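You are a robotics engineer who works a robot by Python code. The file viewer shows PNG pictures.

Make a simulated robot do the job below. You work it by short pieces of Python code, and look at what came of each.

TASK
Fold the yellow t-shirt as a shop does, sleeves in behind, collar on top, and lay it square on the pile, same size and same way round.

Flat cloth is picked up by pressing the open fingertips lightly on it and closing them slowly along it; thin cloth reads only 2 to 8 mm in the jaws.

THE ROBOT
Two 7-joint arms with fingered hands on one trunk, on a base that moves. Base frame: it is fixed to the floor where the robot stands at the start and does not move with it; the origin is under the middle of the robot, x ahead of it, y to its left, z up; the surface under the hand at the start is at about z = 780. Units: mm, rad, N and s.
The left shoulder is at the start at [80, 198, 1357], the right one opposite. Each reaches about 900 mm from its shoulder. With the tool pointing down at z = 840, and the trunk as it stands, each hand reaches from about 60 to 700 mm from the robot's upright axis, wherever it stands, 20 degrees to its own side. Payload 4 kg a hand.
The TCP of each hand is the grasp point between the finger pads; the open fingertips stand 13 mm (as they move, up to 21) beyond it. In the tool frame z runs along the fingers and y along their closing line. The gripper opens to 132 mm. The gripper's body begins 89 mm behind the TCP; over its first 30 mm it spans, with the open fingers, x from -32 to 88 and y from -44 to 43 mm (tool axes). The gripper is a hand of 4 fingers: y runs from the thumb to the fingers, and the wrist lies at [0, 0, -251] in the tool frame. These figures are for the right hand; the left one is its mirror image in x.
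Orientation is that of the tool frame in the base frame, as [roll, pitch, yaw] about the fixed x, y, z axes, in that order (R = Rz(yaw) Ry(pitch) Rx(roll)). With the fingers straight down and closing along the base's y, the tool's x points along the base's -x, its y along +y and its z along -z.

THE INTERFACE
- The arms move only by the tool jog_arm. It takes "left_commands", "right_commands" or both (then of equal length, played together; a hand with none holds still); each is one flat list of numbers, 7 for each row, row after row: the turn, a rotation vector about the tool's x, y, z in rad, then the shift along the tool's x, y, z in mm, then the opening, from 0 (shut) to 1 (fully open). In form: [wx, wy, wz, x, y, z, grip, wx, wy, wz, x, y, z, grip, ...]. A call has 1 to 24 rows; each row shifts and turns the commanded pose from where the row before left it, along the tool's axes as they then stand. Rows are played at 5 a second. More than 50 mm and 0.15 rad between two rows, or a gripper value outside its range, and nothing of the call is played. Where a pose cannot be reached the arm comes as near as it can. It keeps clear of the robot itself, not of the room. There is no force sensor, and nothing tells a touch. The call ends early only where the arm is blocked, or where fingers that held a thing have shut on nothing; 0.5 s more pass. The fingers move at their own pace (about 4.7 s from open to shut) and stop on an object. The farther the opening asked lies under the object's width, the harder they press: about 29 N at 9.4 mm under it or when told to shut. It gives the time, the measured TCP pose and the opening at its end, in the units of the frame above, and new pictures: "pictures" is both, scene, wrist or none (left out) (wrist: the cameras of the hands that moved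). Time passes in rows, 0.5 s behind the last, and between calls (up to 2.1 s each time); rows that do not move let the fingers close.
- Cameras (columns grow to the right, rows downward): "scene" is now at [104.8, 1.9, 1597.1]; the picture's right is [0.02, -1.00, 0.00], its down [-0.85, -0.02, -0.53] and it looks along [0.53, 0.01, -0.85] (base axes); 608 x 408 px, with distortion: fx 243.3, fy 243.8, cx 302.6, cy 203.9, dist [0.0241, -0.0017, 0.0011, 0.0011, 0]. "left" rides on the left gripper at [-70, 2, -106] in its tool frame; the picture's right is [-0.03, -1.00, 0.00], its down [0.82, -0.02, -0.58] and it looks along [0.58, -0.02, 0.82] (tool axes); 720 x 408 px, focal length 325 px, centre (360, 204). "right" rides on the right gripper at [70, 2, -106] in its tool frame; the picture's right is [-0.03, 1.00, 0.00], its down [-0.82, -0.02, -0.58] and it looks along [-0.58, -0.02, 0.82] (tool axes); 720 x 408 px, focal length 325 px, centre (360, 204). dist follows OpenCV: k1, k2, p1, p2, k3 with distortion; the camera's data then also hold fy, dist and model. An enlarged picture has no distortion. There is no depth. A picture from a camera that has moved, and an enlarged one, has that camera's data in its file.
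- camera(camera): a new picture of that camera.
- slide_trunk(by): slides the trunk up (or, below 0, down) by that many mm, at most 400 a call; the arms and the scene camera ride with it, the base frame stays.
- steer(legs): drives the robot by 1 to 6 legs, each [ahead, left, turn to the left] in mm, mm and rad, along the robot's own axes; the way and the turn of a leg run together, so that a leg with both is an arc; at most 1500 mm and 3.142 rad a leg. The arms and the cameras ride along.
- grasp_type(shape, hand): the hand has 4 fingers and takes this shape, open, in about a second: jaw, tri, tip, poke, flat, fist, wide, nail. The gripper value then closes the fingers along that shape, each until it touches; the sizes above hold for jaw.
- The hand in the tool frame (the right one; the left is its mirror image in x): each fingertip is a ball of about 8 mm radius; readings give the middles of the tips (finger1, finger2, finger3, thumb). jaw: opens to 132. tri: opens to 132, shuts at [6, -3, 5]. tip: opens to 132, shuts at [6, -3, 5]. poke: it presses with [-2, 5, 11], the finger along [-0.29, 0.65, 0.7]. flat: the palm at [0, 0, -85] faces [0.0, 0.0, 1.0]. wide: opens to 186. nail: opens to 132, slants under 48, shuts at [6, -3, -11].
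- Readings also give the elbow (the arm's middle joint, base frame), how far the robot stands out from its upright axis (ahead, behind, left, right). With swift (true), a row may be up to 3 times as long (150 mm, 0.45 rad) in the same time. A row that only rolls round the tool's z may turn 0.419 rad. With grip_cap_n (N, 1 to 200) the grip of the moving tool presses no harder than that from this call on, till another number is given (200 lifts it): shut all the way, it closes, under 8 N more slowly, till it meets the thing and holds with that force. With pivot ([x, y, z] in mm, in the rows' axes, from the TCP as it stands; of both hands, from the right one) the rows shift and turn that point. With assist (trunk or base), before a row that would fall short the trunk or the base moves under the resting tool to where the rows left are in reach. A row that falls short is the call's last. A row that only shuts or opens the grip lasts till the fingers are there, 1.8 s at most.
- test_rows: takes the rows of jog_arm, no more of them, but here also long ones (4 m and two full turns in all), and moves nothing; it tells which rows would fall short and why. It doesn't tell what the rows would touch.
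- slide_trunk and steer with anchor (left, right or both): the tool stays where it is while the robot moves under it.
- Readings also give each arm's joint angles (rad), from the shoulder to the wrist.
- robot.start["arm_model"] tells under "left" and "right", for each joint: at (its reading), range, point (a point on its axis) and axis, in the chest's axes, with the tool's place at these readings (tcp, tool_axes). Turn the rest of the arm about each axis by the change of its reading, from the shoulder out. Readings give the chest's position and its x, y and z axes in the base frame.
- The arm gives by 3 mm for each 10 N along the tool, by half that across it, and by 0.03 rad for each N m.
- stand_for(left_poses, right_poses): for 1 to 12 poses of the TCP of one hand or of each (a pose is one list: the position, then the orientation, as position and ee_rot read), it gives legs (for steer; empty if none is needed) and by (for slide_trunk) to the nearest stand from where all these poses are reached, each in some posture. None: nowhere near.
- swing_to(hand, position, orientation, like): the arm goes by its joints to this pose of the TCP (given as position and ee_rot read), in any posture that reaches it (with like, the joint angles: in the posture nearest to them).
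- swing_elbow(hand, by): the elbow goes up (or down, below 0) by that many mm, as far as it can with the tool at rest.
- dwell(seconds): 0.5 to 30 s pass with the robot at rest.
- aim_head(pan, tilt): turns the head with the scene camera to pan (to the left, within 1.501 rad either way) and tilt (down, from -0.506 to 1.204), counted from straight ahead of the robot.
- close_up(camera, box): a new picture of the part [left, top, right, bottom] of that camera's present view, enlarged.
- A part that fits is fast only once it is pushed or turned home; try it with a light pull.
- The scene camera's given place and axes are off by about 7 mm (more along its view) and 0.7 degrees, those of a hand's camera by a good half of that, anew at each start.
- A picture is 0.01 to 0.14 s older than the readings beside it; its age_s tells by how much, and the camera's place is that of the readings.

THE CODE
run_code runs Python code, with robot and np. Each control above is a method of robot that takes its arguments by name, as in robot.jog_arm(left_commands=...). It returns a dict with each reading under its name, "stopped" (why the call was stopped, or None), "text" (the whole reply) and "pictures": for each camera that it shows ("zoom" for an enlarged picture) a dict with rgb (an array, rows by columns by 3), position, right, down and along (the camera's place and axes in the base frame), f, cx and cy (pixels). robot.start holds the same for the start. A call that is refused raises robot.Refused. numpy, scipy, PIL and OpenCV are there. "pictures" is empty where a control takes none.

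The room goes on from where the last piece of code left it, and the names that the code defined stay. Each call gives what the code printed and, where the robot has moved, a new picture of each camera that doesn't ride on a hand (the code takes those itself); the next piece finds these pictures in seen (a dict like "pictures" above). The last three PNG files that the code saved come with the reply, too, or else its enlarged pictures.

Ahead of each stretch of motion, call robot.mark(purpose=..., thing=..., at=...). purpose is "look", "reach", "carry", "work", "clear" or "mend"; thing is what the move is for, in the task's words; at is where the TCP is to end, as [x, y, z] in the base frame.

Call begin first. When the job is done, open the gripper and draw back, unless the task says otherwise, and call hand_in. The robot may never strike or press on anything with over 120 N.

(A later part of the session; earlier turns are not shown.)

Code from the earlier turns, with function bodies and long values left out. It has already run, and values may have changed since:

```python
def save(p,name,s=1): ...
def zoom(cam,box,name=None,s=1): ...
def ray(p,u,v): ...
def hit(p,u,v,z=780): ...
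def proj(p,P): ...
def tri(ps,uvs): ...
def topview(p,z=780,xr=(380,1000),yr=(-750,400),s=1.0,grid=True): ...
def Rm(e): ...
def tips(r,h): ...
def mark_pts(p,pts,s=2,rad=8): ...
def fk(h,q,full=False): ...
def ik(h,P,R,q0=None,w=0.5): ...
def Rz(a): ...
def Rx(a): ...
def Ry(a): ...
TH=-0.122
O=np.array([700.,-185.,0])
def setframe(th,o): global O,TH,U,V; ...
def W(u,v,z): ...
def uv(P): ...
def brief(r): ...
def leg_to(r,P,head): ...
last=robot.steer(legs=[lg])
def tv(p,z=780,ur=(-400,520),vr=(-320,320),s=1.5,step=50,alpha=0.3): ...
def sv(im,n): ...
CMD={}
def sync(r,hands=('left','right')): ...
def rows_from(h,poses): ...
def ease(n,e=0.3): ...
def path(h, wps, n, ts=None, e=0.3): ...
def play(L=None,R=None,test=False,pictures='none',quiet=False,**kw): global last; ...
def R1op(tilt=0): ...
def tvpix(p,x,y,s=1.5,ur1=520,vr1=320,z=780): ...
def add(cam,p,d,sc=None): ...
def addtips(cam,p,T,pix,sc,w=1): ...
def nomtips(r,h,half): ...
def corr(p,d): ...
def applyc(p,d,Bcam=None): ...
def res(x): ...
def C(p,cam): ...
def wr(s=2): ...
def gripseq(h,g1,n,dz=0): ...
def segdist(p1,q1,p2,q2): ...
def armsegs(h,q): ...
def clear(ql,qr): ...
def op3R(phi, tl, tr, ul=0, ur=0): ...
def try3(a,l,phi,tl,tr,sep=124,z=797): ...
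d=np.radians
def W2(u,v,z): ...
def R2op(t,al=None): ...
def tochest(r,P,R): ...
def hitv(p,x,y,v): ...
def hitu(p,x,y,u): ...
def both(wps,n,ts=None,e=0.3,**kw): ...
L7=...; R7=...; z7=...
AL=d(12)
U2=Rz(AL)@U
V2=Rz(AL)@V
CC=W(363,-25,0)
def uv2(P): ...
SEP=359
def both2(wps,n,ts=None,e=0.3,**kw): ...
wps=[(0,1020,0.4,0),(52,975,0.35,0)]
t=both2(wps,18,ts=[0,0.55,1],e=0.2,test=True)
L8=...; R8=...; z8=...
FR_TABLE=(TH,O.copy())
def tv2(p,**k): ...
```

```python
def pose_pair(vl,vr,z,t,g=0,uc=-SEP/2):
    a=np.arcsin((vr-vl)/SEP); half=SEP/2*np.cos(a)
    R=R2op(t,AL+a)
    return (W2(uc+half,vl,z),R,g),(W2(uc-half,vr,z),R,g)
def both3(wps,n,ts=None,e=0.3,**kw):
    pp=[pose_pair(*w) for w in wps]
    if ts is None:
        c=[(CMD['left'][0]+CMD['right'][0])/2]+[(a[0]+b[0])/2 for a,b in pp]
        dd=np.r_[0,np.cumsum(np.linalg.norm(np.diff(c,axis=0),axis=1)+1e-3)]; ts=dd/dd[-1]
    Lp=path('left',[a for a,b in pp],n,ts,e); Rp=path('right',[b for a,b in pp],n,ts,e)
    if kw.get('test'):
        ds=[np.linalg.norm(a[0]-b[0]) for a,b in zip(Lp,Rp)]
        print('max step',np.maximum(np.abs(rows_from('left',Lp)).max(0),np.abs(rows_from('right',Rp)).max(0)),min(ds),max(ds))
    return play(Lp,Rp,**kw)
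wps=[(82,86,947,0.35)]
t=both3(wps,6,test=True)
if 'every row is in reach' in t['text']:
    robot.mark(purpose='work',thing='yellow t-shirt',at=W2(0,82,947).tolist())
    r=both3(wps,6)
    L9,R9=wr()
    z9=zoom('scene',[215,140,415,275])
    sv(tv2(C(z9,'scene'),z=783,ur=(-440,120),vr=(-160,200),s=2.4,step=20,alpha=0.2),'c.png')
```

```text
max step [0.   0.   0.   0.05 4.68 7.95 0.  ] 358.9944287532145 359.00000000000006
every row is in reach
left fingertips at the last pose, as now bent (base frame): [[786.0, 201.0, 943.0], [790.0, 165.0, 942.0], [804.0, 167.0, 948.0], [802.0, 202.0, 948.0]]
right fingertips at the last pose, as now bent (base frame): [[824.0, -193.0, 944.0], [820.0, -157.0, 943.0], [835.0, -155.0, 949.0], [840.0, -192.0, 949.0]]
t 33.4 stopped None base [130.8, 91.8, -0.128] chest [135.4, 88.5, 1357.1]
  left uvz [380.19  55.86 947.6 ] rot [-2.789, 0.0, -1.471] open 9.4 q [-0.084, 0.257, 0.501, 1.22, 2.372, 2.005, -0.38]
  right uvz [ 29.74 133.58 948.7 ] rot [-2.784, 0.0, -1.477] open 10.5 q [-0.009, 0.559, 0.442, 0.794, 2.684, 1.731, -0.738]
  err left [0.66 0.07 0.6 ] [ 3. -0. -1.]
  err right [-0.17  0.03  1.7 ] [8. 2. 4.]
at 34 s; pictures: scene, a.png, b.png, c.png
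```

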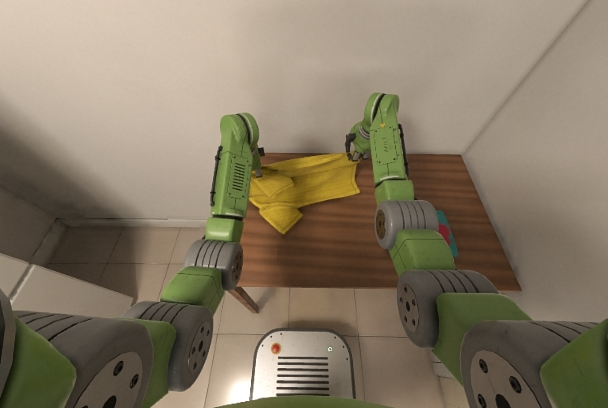

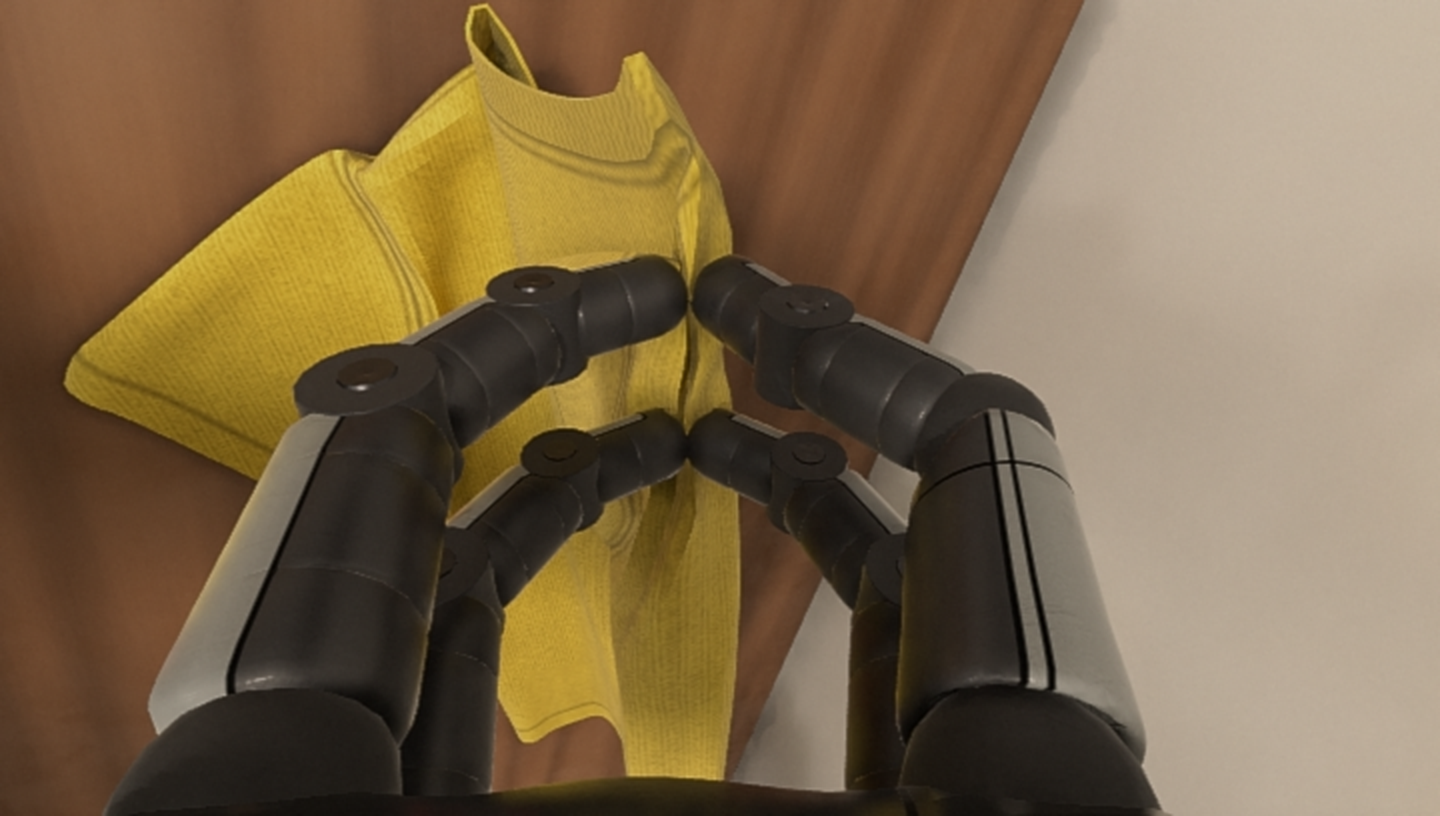

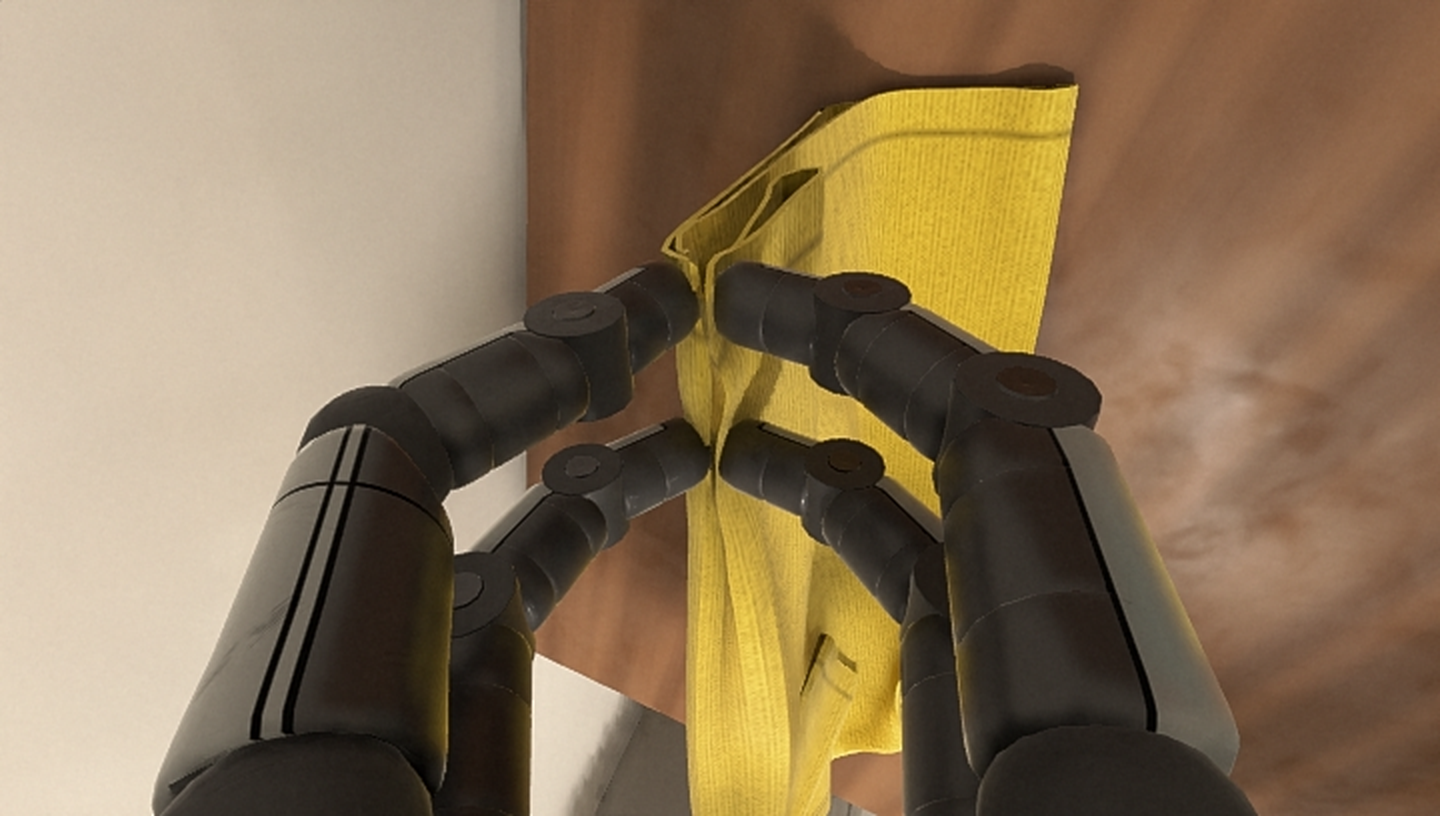

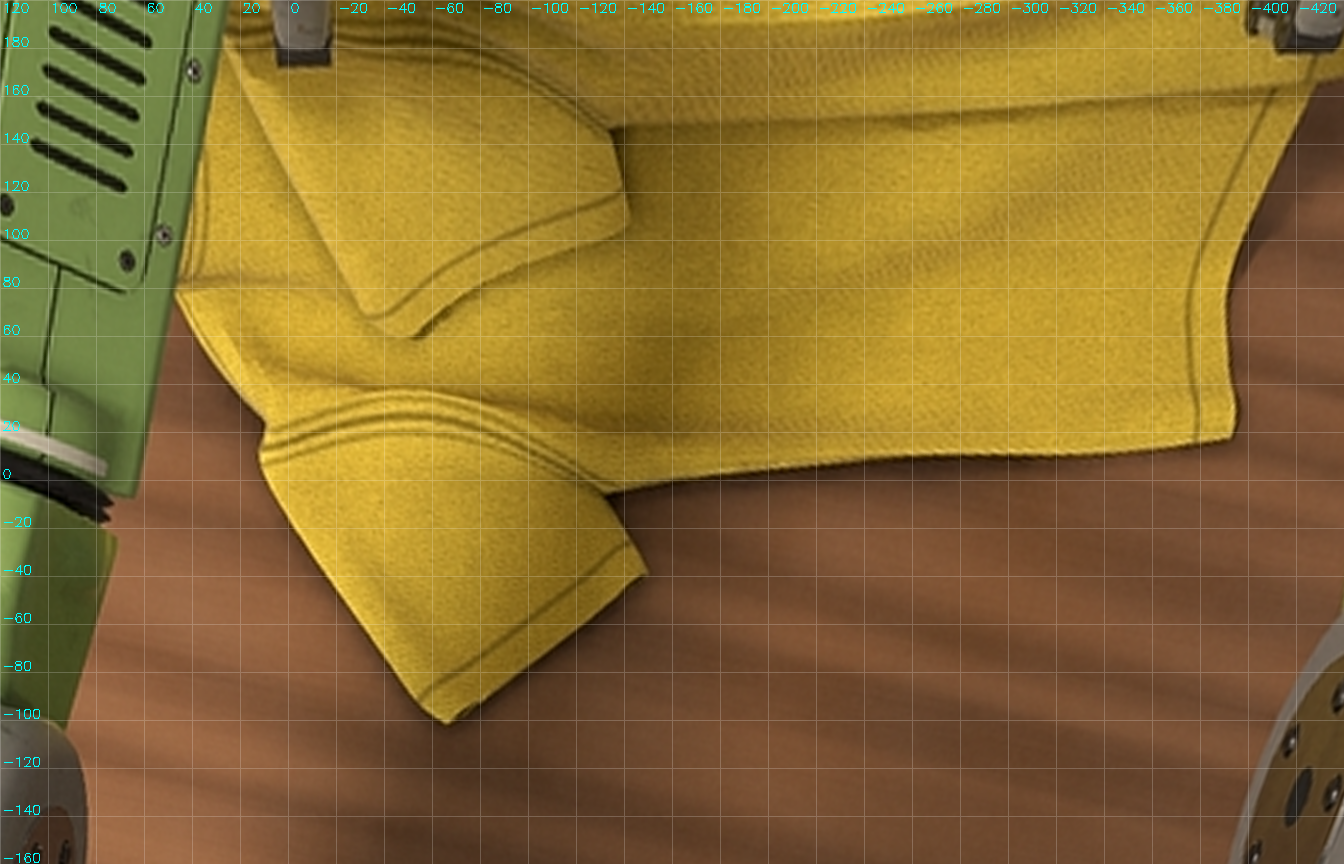

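```python
wps=[(30,55,943,0.35,0,-183),(-8,22,912,0.35,0,-187)]
t=both3(wps,10,e=0.25,test=True)
if 'every row is in reach' in t['text']:
    robot.mark(purpose='work',thing='yellow t-shirt',at=W2(-8,-8,912).tolist())
    r=both3(wps,10,e=0.25)
    L10,R10=wr()
    z10=zoom('scene',[215,140,415,275],'c.png',2)
```

```text
max step [ 0.    0.01  0.01  0.64 13.49  5.49  0.  ] 358.88037376968 359.08129592960347
every row is in reach
left fingertips at the last pose, as now bent (base frame): [[696.0, 184.0, 908.0], [703.0, 149.0, 907.0], [717.0, 151.0, 913.0], [711.0, 187.0, 913.0]]
right fingertips at the last pose, as now bent (base frame): [[763.0, -205.0, 909.0], [756.0, -170.0, 907.0], [771.0, -167.0, 913.0], [778.0, -204.0, 913.0]]
t 36.2 stopped None base [130.8, 91.8, -0.128] chest [134.3, 88.3, 1357.1]
  left uvz [353.13 -30.09 912.6 ] rot [-2.793, 0.002, -1.401] open 9.4 q [-0.183, -0.037, 0.552, 1.47, 2.292, 2.051, -0.253]
  right uvz [  8.82  73.08 912.9 ] rot [-2.784, -0.003, -1.4] open 10.5 q [0.044, 0.274, 0.552, 0.998, 2.698, 1.789, -0.888]
  err left [ 1.01 -0.38  0.6 ] [-1. -1.  2.]
  err right [ 0.38 -0.93  0.9 ] [ 8.  3. -1.]
at 37 s; pictures: scene, a.png, b.png, c.png
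```

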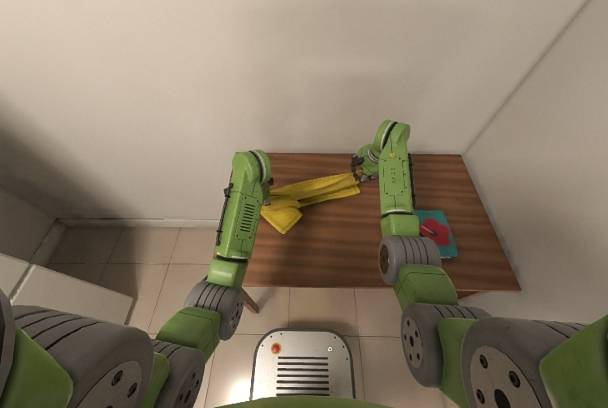

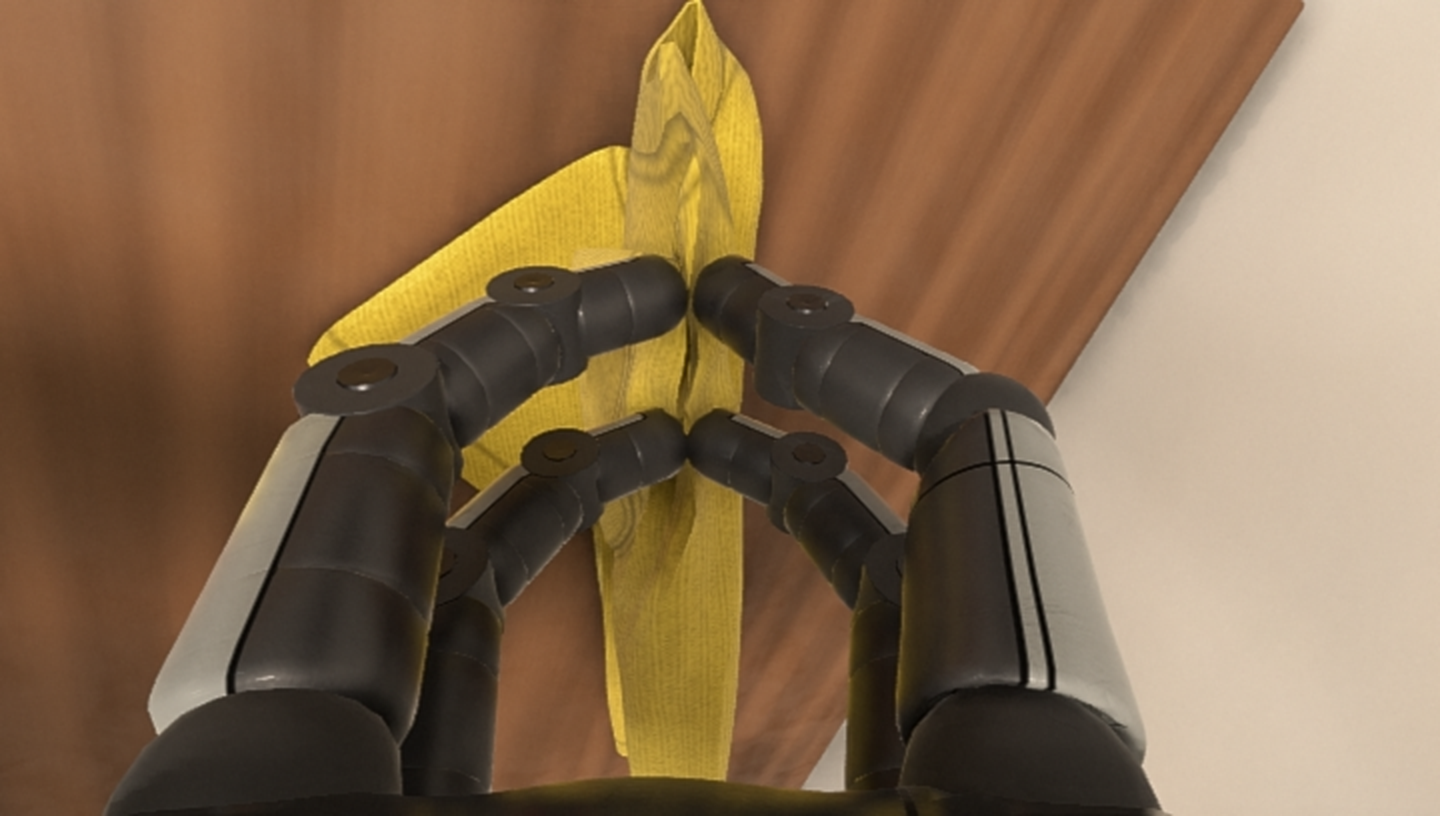

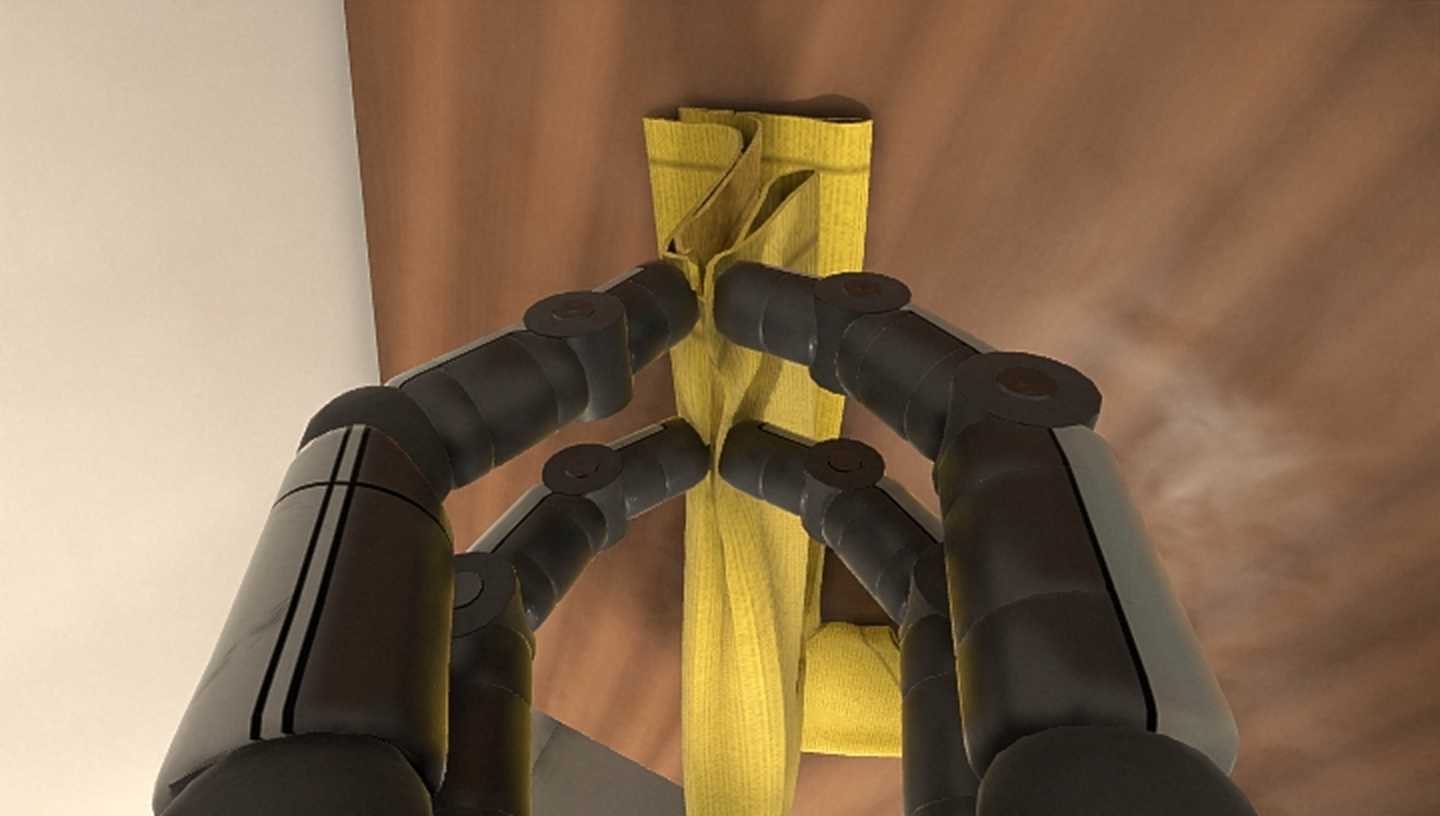

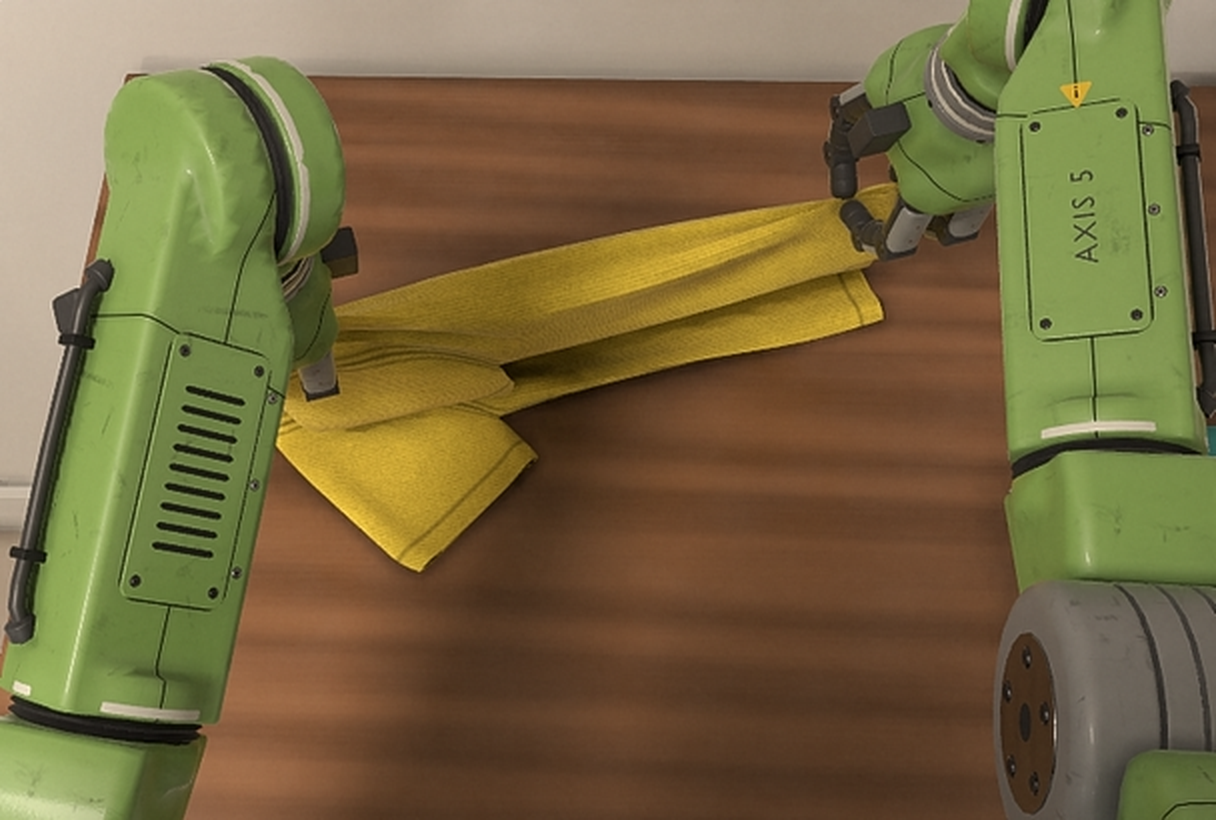

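```python
pr=C(R10,'right'); pl=C(L10,'left')
print('hem F2',uv2(hit(pr,643/2,118/2,788)),'corner',uv2(hit(pr,873/2,120/2,786)),'inner',uv2(hit(pr,680/2,109/2,785)),'F2 on',uv2(hit(pr,660/2,250/2,788)))
print('collar F2',[uv2(hit(pl,x/2,y/2,788)) for x,y in((750,80),(763,170),(755,250),(745,400),(742,600))])
sv(tv2(pr,z=787,ur=(-440,-160),vr=(-60,140),s=3,step=20,alpha=0.2),'a.png')
sv(tv2(pl,z=787,ur=(-160,120),vr=(-140,120),s=3,step=20,alpha=0.2),'b.png')
```

```text
hem F2 [-385.59   97.36  788.  ] corner [-395.49   16.34  786.  ] inner [-389.79   84.3   785.  ] F2 on [-336.83   90.21  788.  ]
collar F2 [array([ 33.09,  54.51, 788.  ]), array([  2.66,  64.2 , 788.  ]), array([-29.01,  65.48, 788.  ]), array([-102.97,   71.09,  788.  ]), array([-250.82,   89.19,  788.  ])]
at 37 s; pictures: a.png, b.png
```

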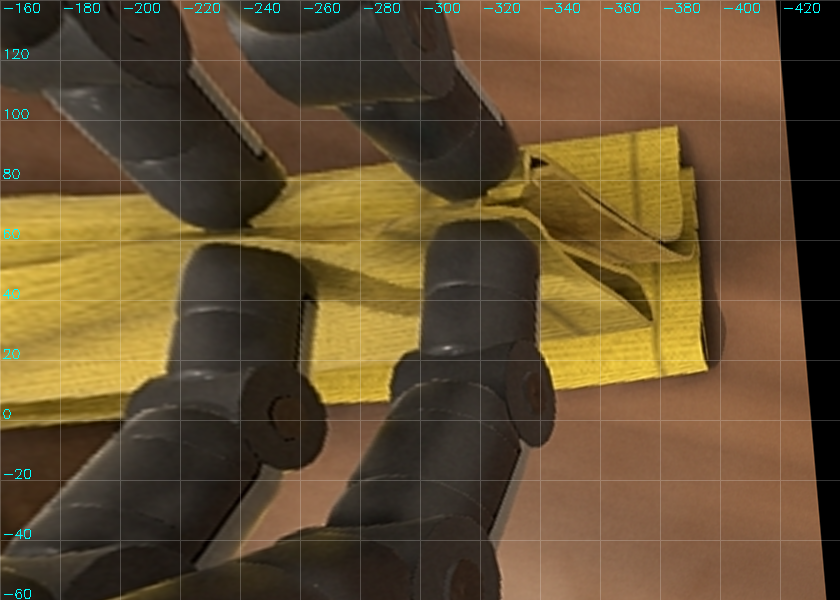

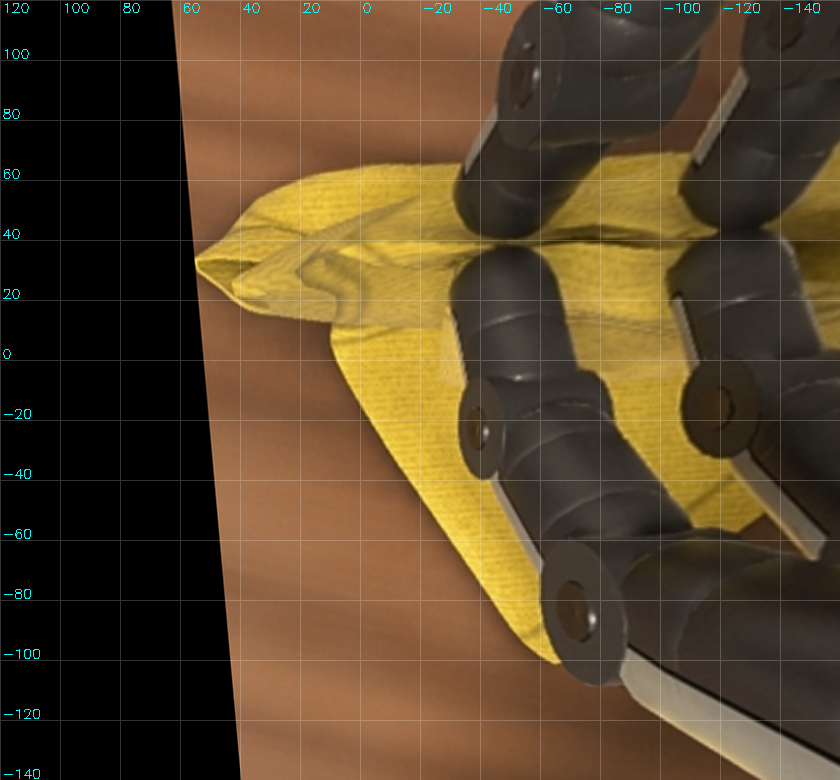

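```python
wps=[(-55,-25,858,0.35,0,-191),(-90,-60,806,0.35,0,-194)]
t=both3(wps,10,e=0.25,test=True)
if 'every row is in reach' in t['text']:
    robot.mark(purpose='work',thing='yellow t-shirt',at=W2(-15,-90,806).tolist())
    r=both3(wps,10,e=0.25)
    L11,R11=wr()
    z11=zoom('scene',[215,150,415,285])
    sv(tv2(C(z11,'scene'),z=788,ur=(-440,120),vr=(-160,140),s=2.4,step=20,alpha=0.2),'c.png')
```

```text
max step [ 0.    0.    0.    0.02 14.47  9.71  0.  ] 359.0 359.0
every row is in reach
left fingertips at the last pose, as now bent (base frame): [[615.0, 169.0, 802.0], [622.0, 134.0, 802.0], [635.0, 137.0, 807.0], [630.0, 172.0, 807.0]]
right fingertips at the last pose, as now bent (base frame): [[682.0, -219.0, 802.0], [676.0, -184.0, 801.0], [690.0, -181.0, 807.0], [698.0, -218.0, 807.0]]
t 39.0 stopped None base [130.8, 91.8, -0.128] chest [133.3, 88.4, 1357.1]
  left uvz [ 328.46 -108.87  806.9 ] rot [-2.794, -0.004, -1.395] open 9.4 q [-0.297, -0.222, 0.379, 1.567, 2.423, 1.721, 0.073]
  right uvz [-14.76  -5.84 806.5 ] rot [-2.784, -0.002, -1.4] open 10.5 q [0.108, 0.021, 0.476, 1.14, 2.826, 1.555, -0.878]
  err left [ 0.88 -1.15  0.9 ] [-2.  2. -6.]
  err right [ 0.26 -0.59  0.5 ] [ 8.  2. -0.]
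at 39 s; pictures: scene, a.png, b.png, c.png
```

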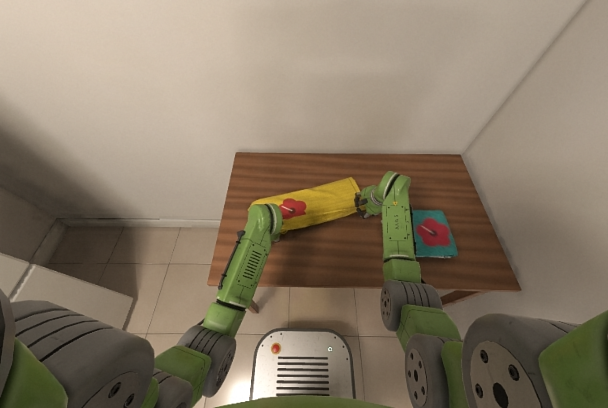

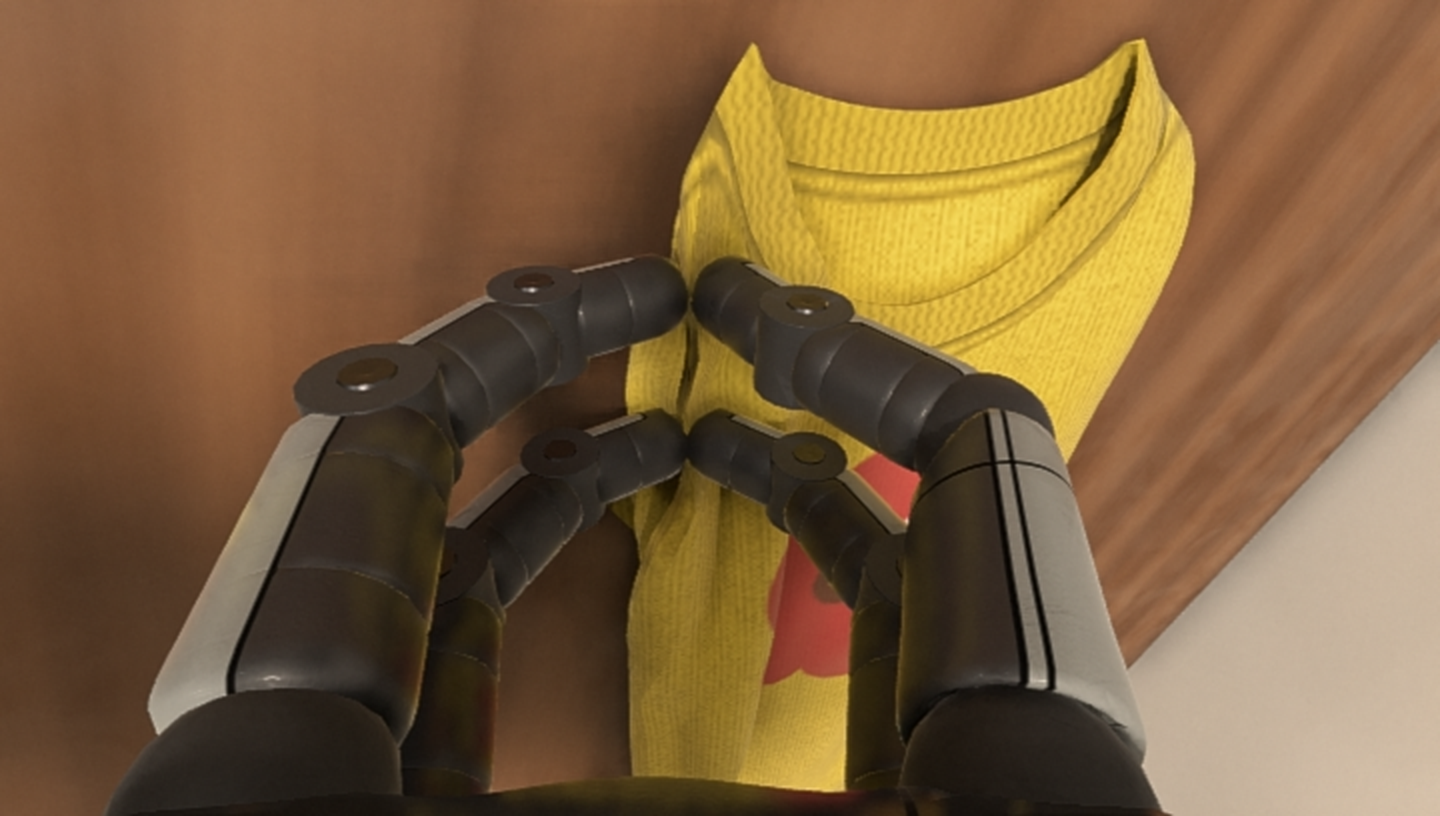

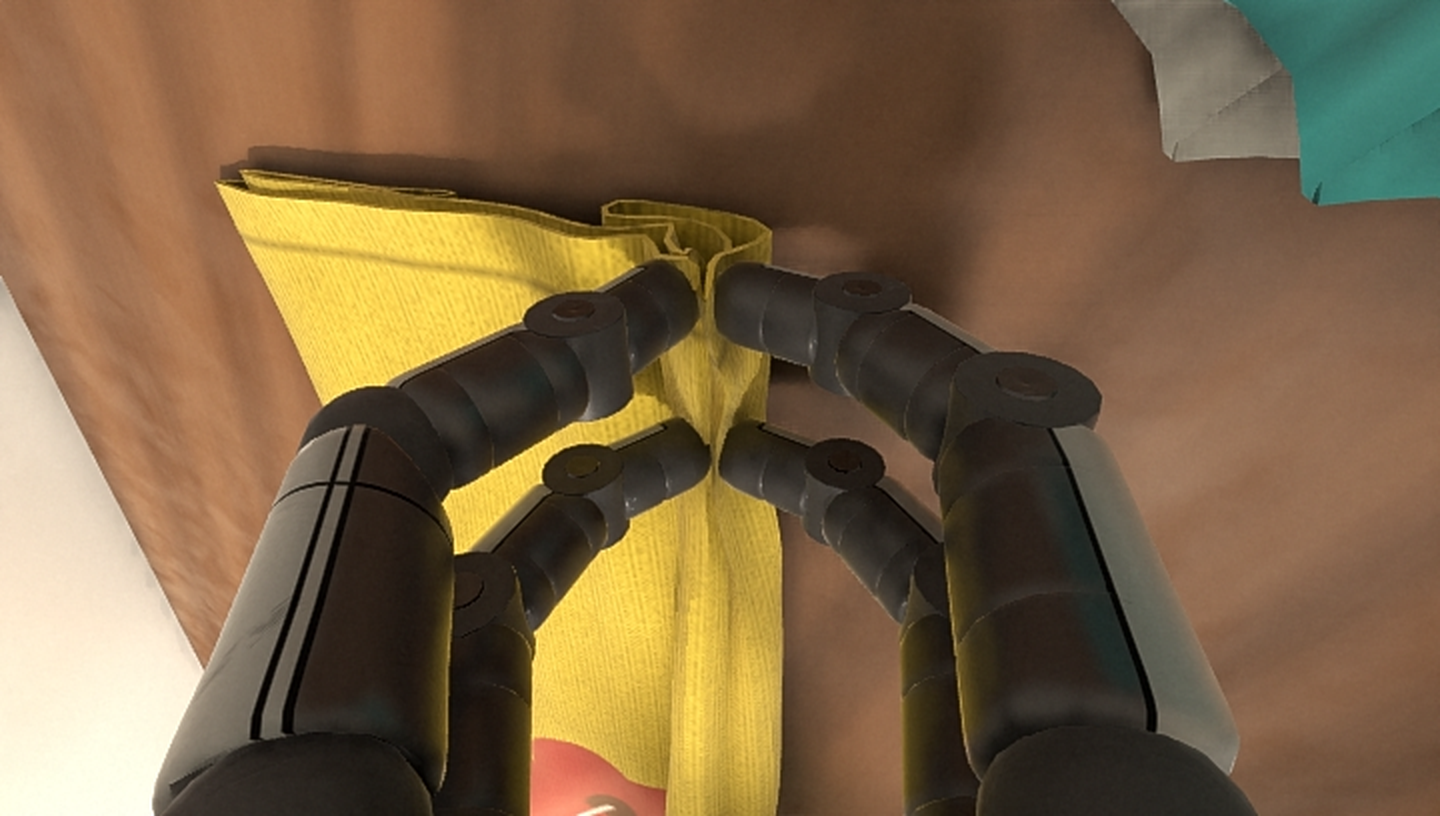

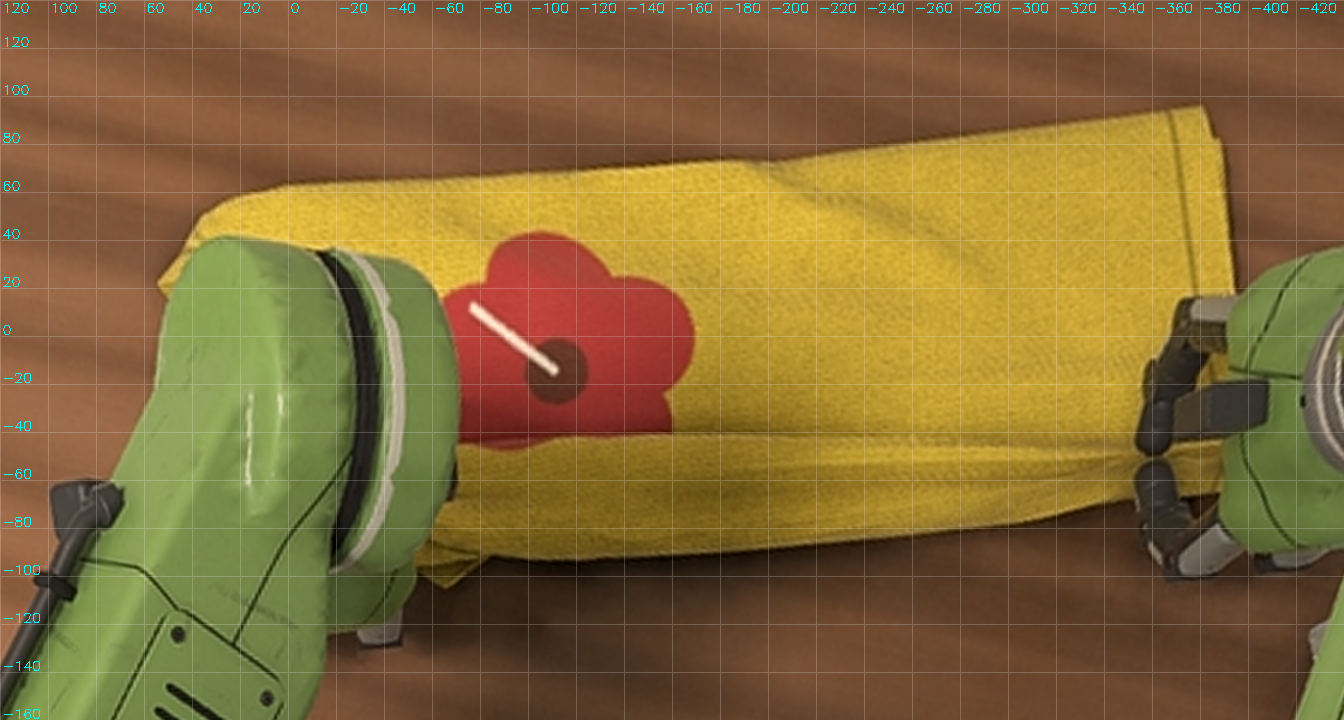

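```python
SEP=362
wps=[(-108,-75,803,0.36,0,-195.5)]
t=both3(wps,5,test=True)
if 'every row is in reach' in t['text']:
    robot.mark(purpose='work',thing='yellow t-shirt',at=W2(-15,-108,803).tolist())
    r=both3(wps,5)
    L12,R12=wr()
    z12=zoom('scene',[215,150,415,285])
    sv(tv2(C(z12,'scene'),z=788,ur=(-440,120),vr=(-160,140),s=2.4,step=20,alpha=0.2),'c.png')
```

```text
max step [0.   0.   0.   0.4  4.47 0.86 0.  ] 359.3738505248087 362.00000000000006
every row is in reach
left fingertips at the last pose, as now bent (base frame): [[597.0, 168.0, 799.0], [604.0, 132.0, 799.0], [618.0, 135.0, 804.0], [612.0, 170.0, 804.0]]
right fingertips at the last pose, as now bent (base frame): [[668.0, -224.0, 799.0], [661.0, -188.0, 798.0], [676.0, -186.0, 804.0], [683.0, -222.0, 804.0]]
t 40.7 stopped None base [130.8, 91.8, -0.128] chest [133.0, 88.4, 1357.1]
  left uvz [ 324.32 -127.    804.4 ] rot [-2.787, -0.005, -1.394] open 9.4 q [-0.328, -0.274, 0.377, 1.613, 2.416, 1.71, 0.11]
  right uvz [-20.14 -19.38 804.2 ] rot [-2.775, -0.004, -1.391] open 10.5 q [0.129, -0.033, 0.489, 1.185, 2.838, 1.553, -0.908]
  err left [ 0.3  -1.35  1.4 ] [-5.  5.  0.]
  err right [ 0.85 -0.12  1.2 ] [ 7.  3. -2.]
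at 41 s; pictures: scene, a.png, b.png, c.png
```

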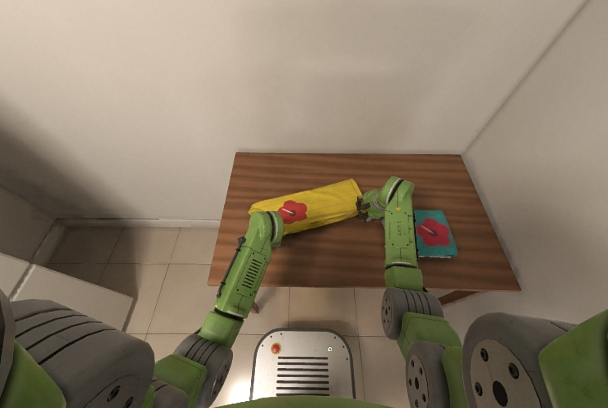

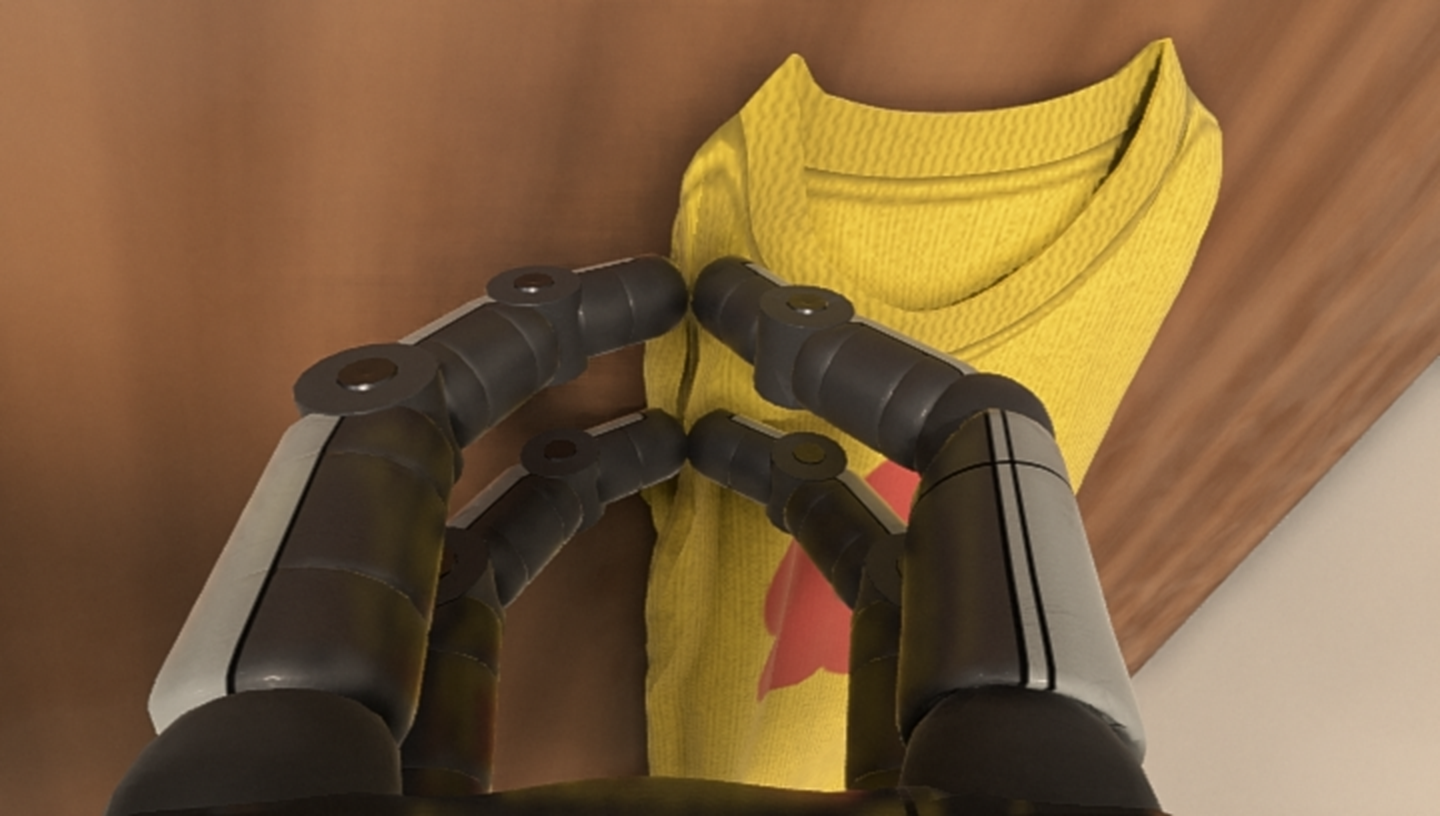

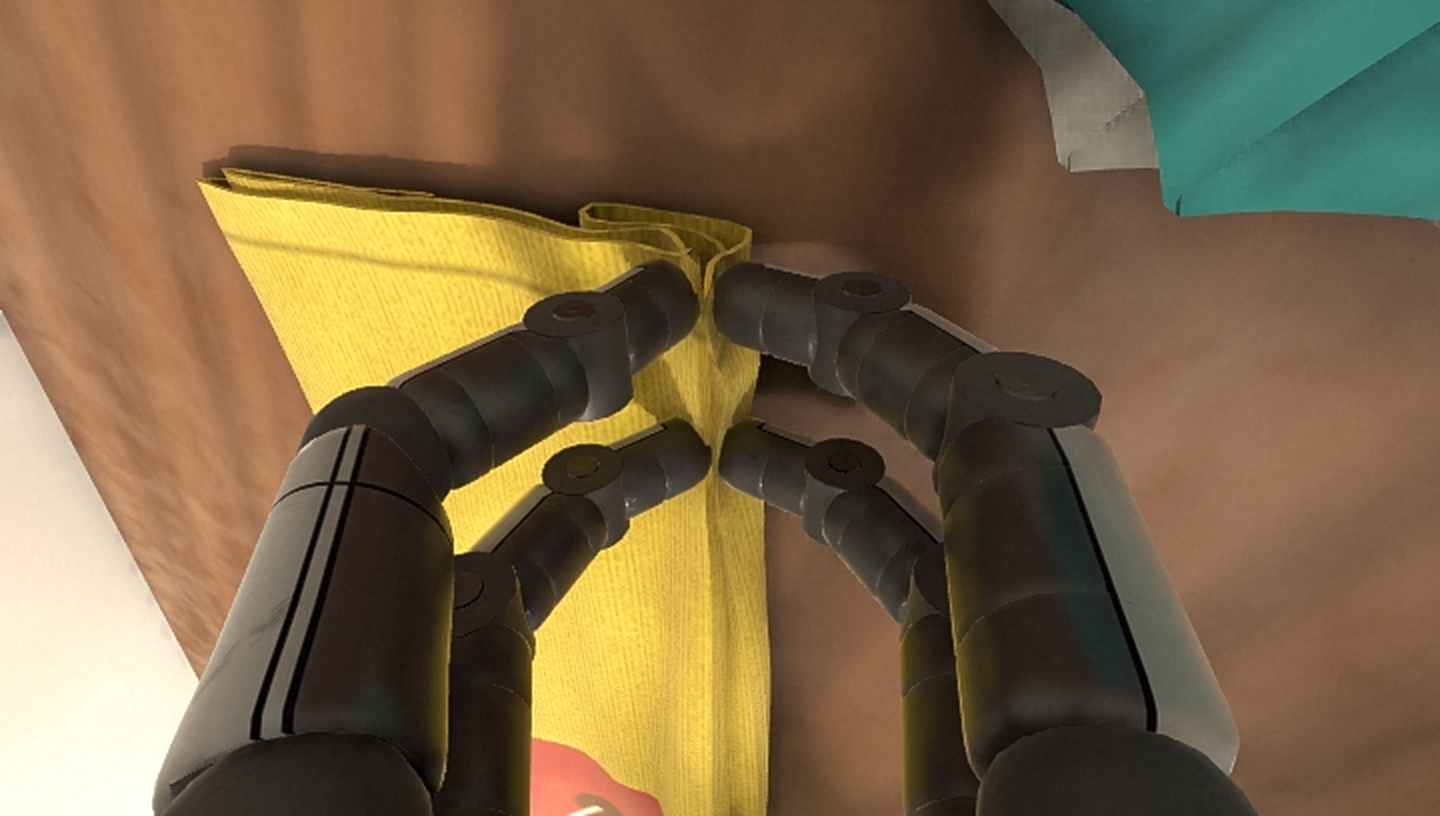

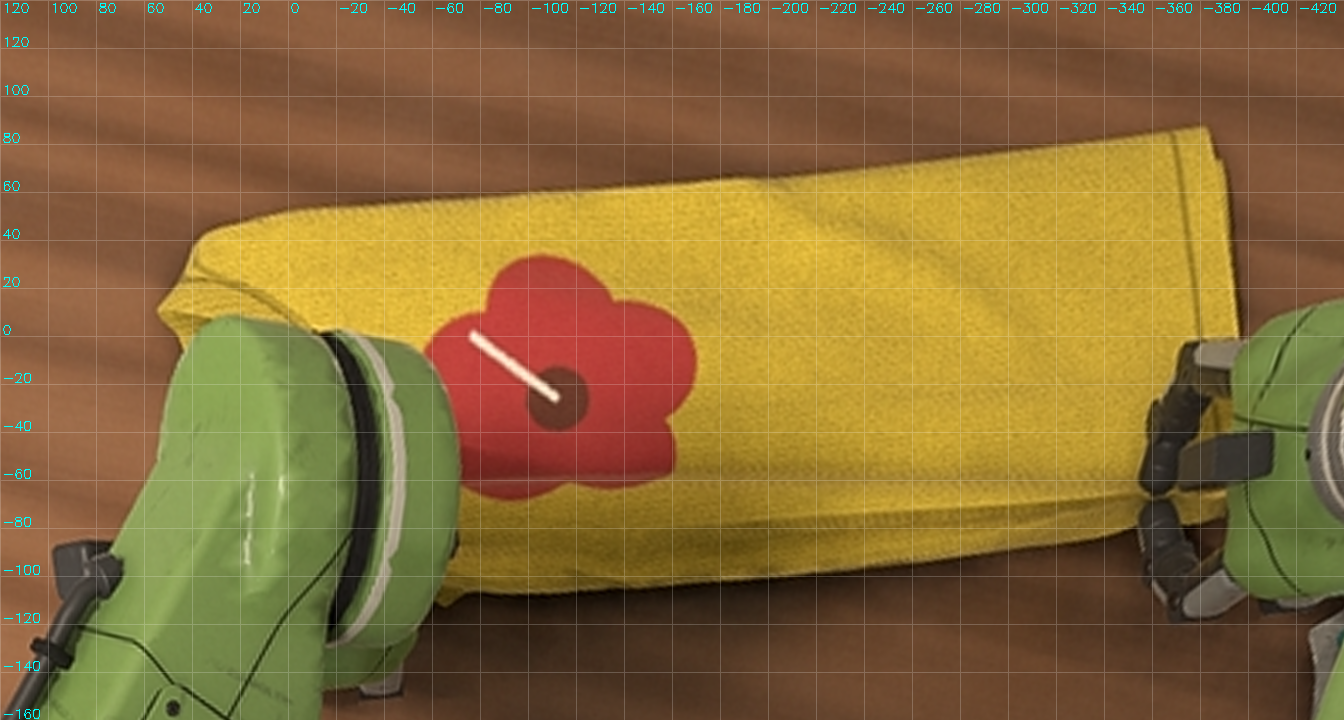

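```python
g1=32/132
wps=[(-113,-80,800,0.35,0,-196),(-128,-95,803,0.33,g1,-197),(-150,-117,808,0.28,g1,-199),(-160,-127,850,0.15,g1,-200),(-160,-127,900,0.0,48/132,-200)]
ts=[0,0.12,0.42,0.6,0.8,1]
t=both3(wps,20,ts=ts,e=0.1,test=True)
if 'every row is in reach' in t['text']:
    robot.mark(purpose='clear',thing='yellow t-shirt',at=W2(-20,-160,900).tolist())
    r=both3(wps,20,ts=ts,e=0.1)
    L13,R13=wr()
    z13=zoom('scene',[215,150,415,285])
    sv(tv2(C(z13,'scene'),z=788,ur=(-440,120),vr=(-160,140),s=2.4,step=20,alpha=0.2),'c.png')
```

```text
max step [ 0.04  0.    0.    0.08  6.83 14.2   0.36] 361.99999999999994 362.00000000000006
every row is in reach
left fingertips at the last pose, as now bent (base frame): [[545.0, 159.0, 899.0], [551.0, 124.0, 898.0], [566.0, 126.0, 898.0], [560.0, 162.0, 898.0]]
right fingertips at the last pose, as now bent (base frame): [[615.0, -232.0, 898.0], [608.0, -197.0, 897.0], [623.0, -194.0, 897.0], [631.0, -230.0, 897.0]]
t 45.2 stopped None base [130.8, 91.8, -0.128] chest [133.5, 88.4, 1357.1]
  left uvz [ 309.81 -176.3   901.6 ] rot [-3.14, -0.002, -1.388] open 47.5 q [-0.269, -0.353, 0.819, 1.513, 2.075, 2.604, -0.489]
  right uvz [-35.22 -70.03 900.2 ] rot [-3.138, -0.003, -1.396] open 47.2 q [0.093, -0.047, 0.846, 1.066, 2.255, 2.365, -1.279]
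  err left [ 1.01 -0.73  1.6 ] [ 2.  2. -4.]
  err right [0.16 0.1  0.2 ] [4. 3. 4.]
at 45 s; pictures: scene, a.png, b.png, c.png
```

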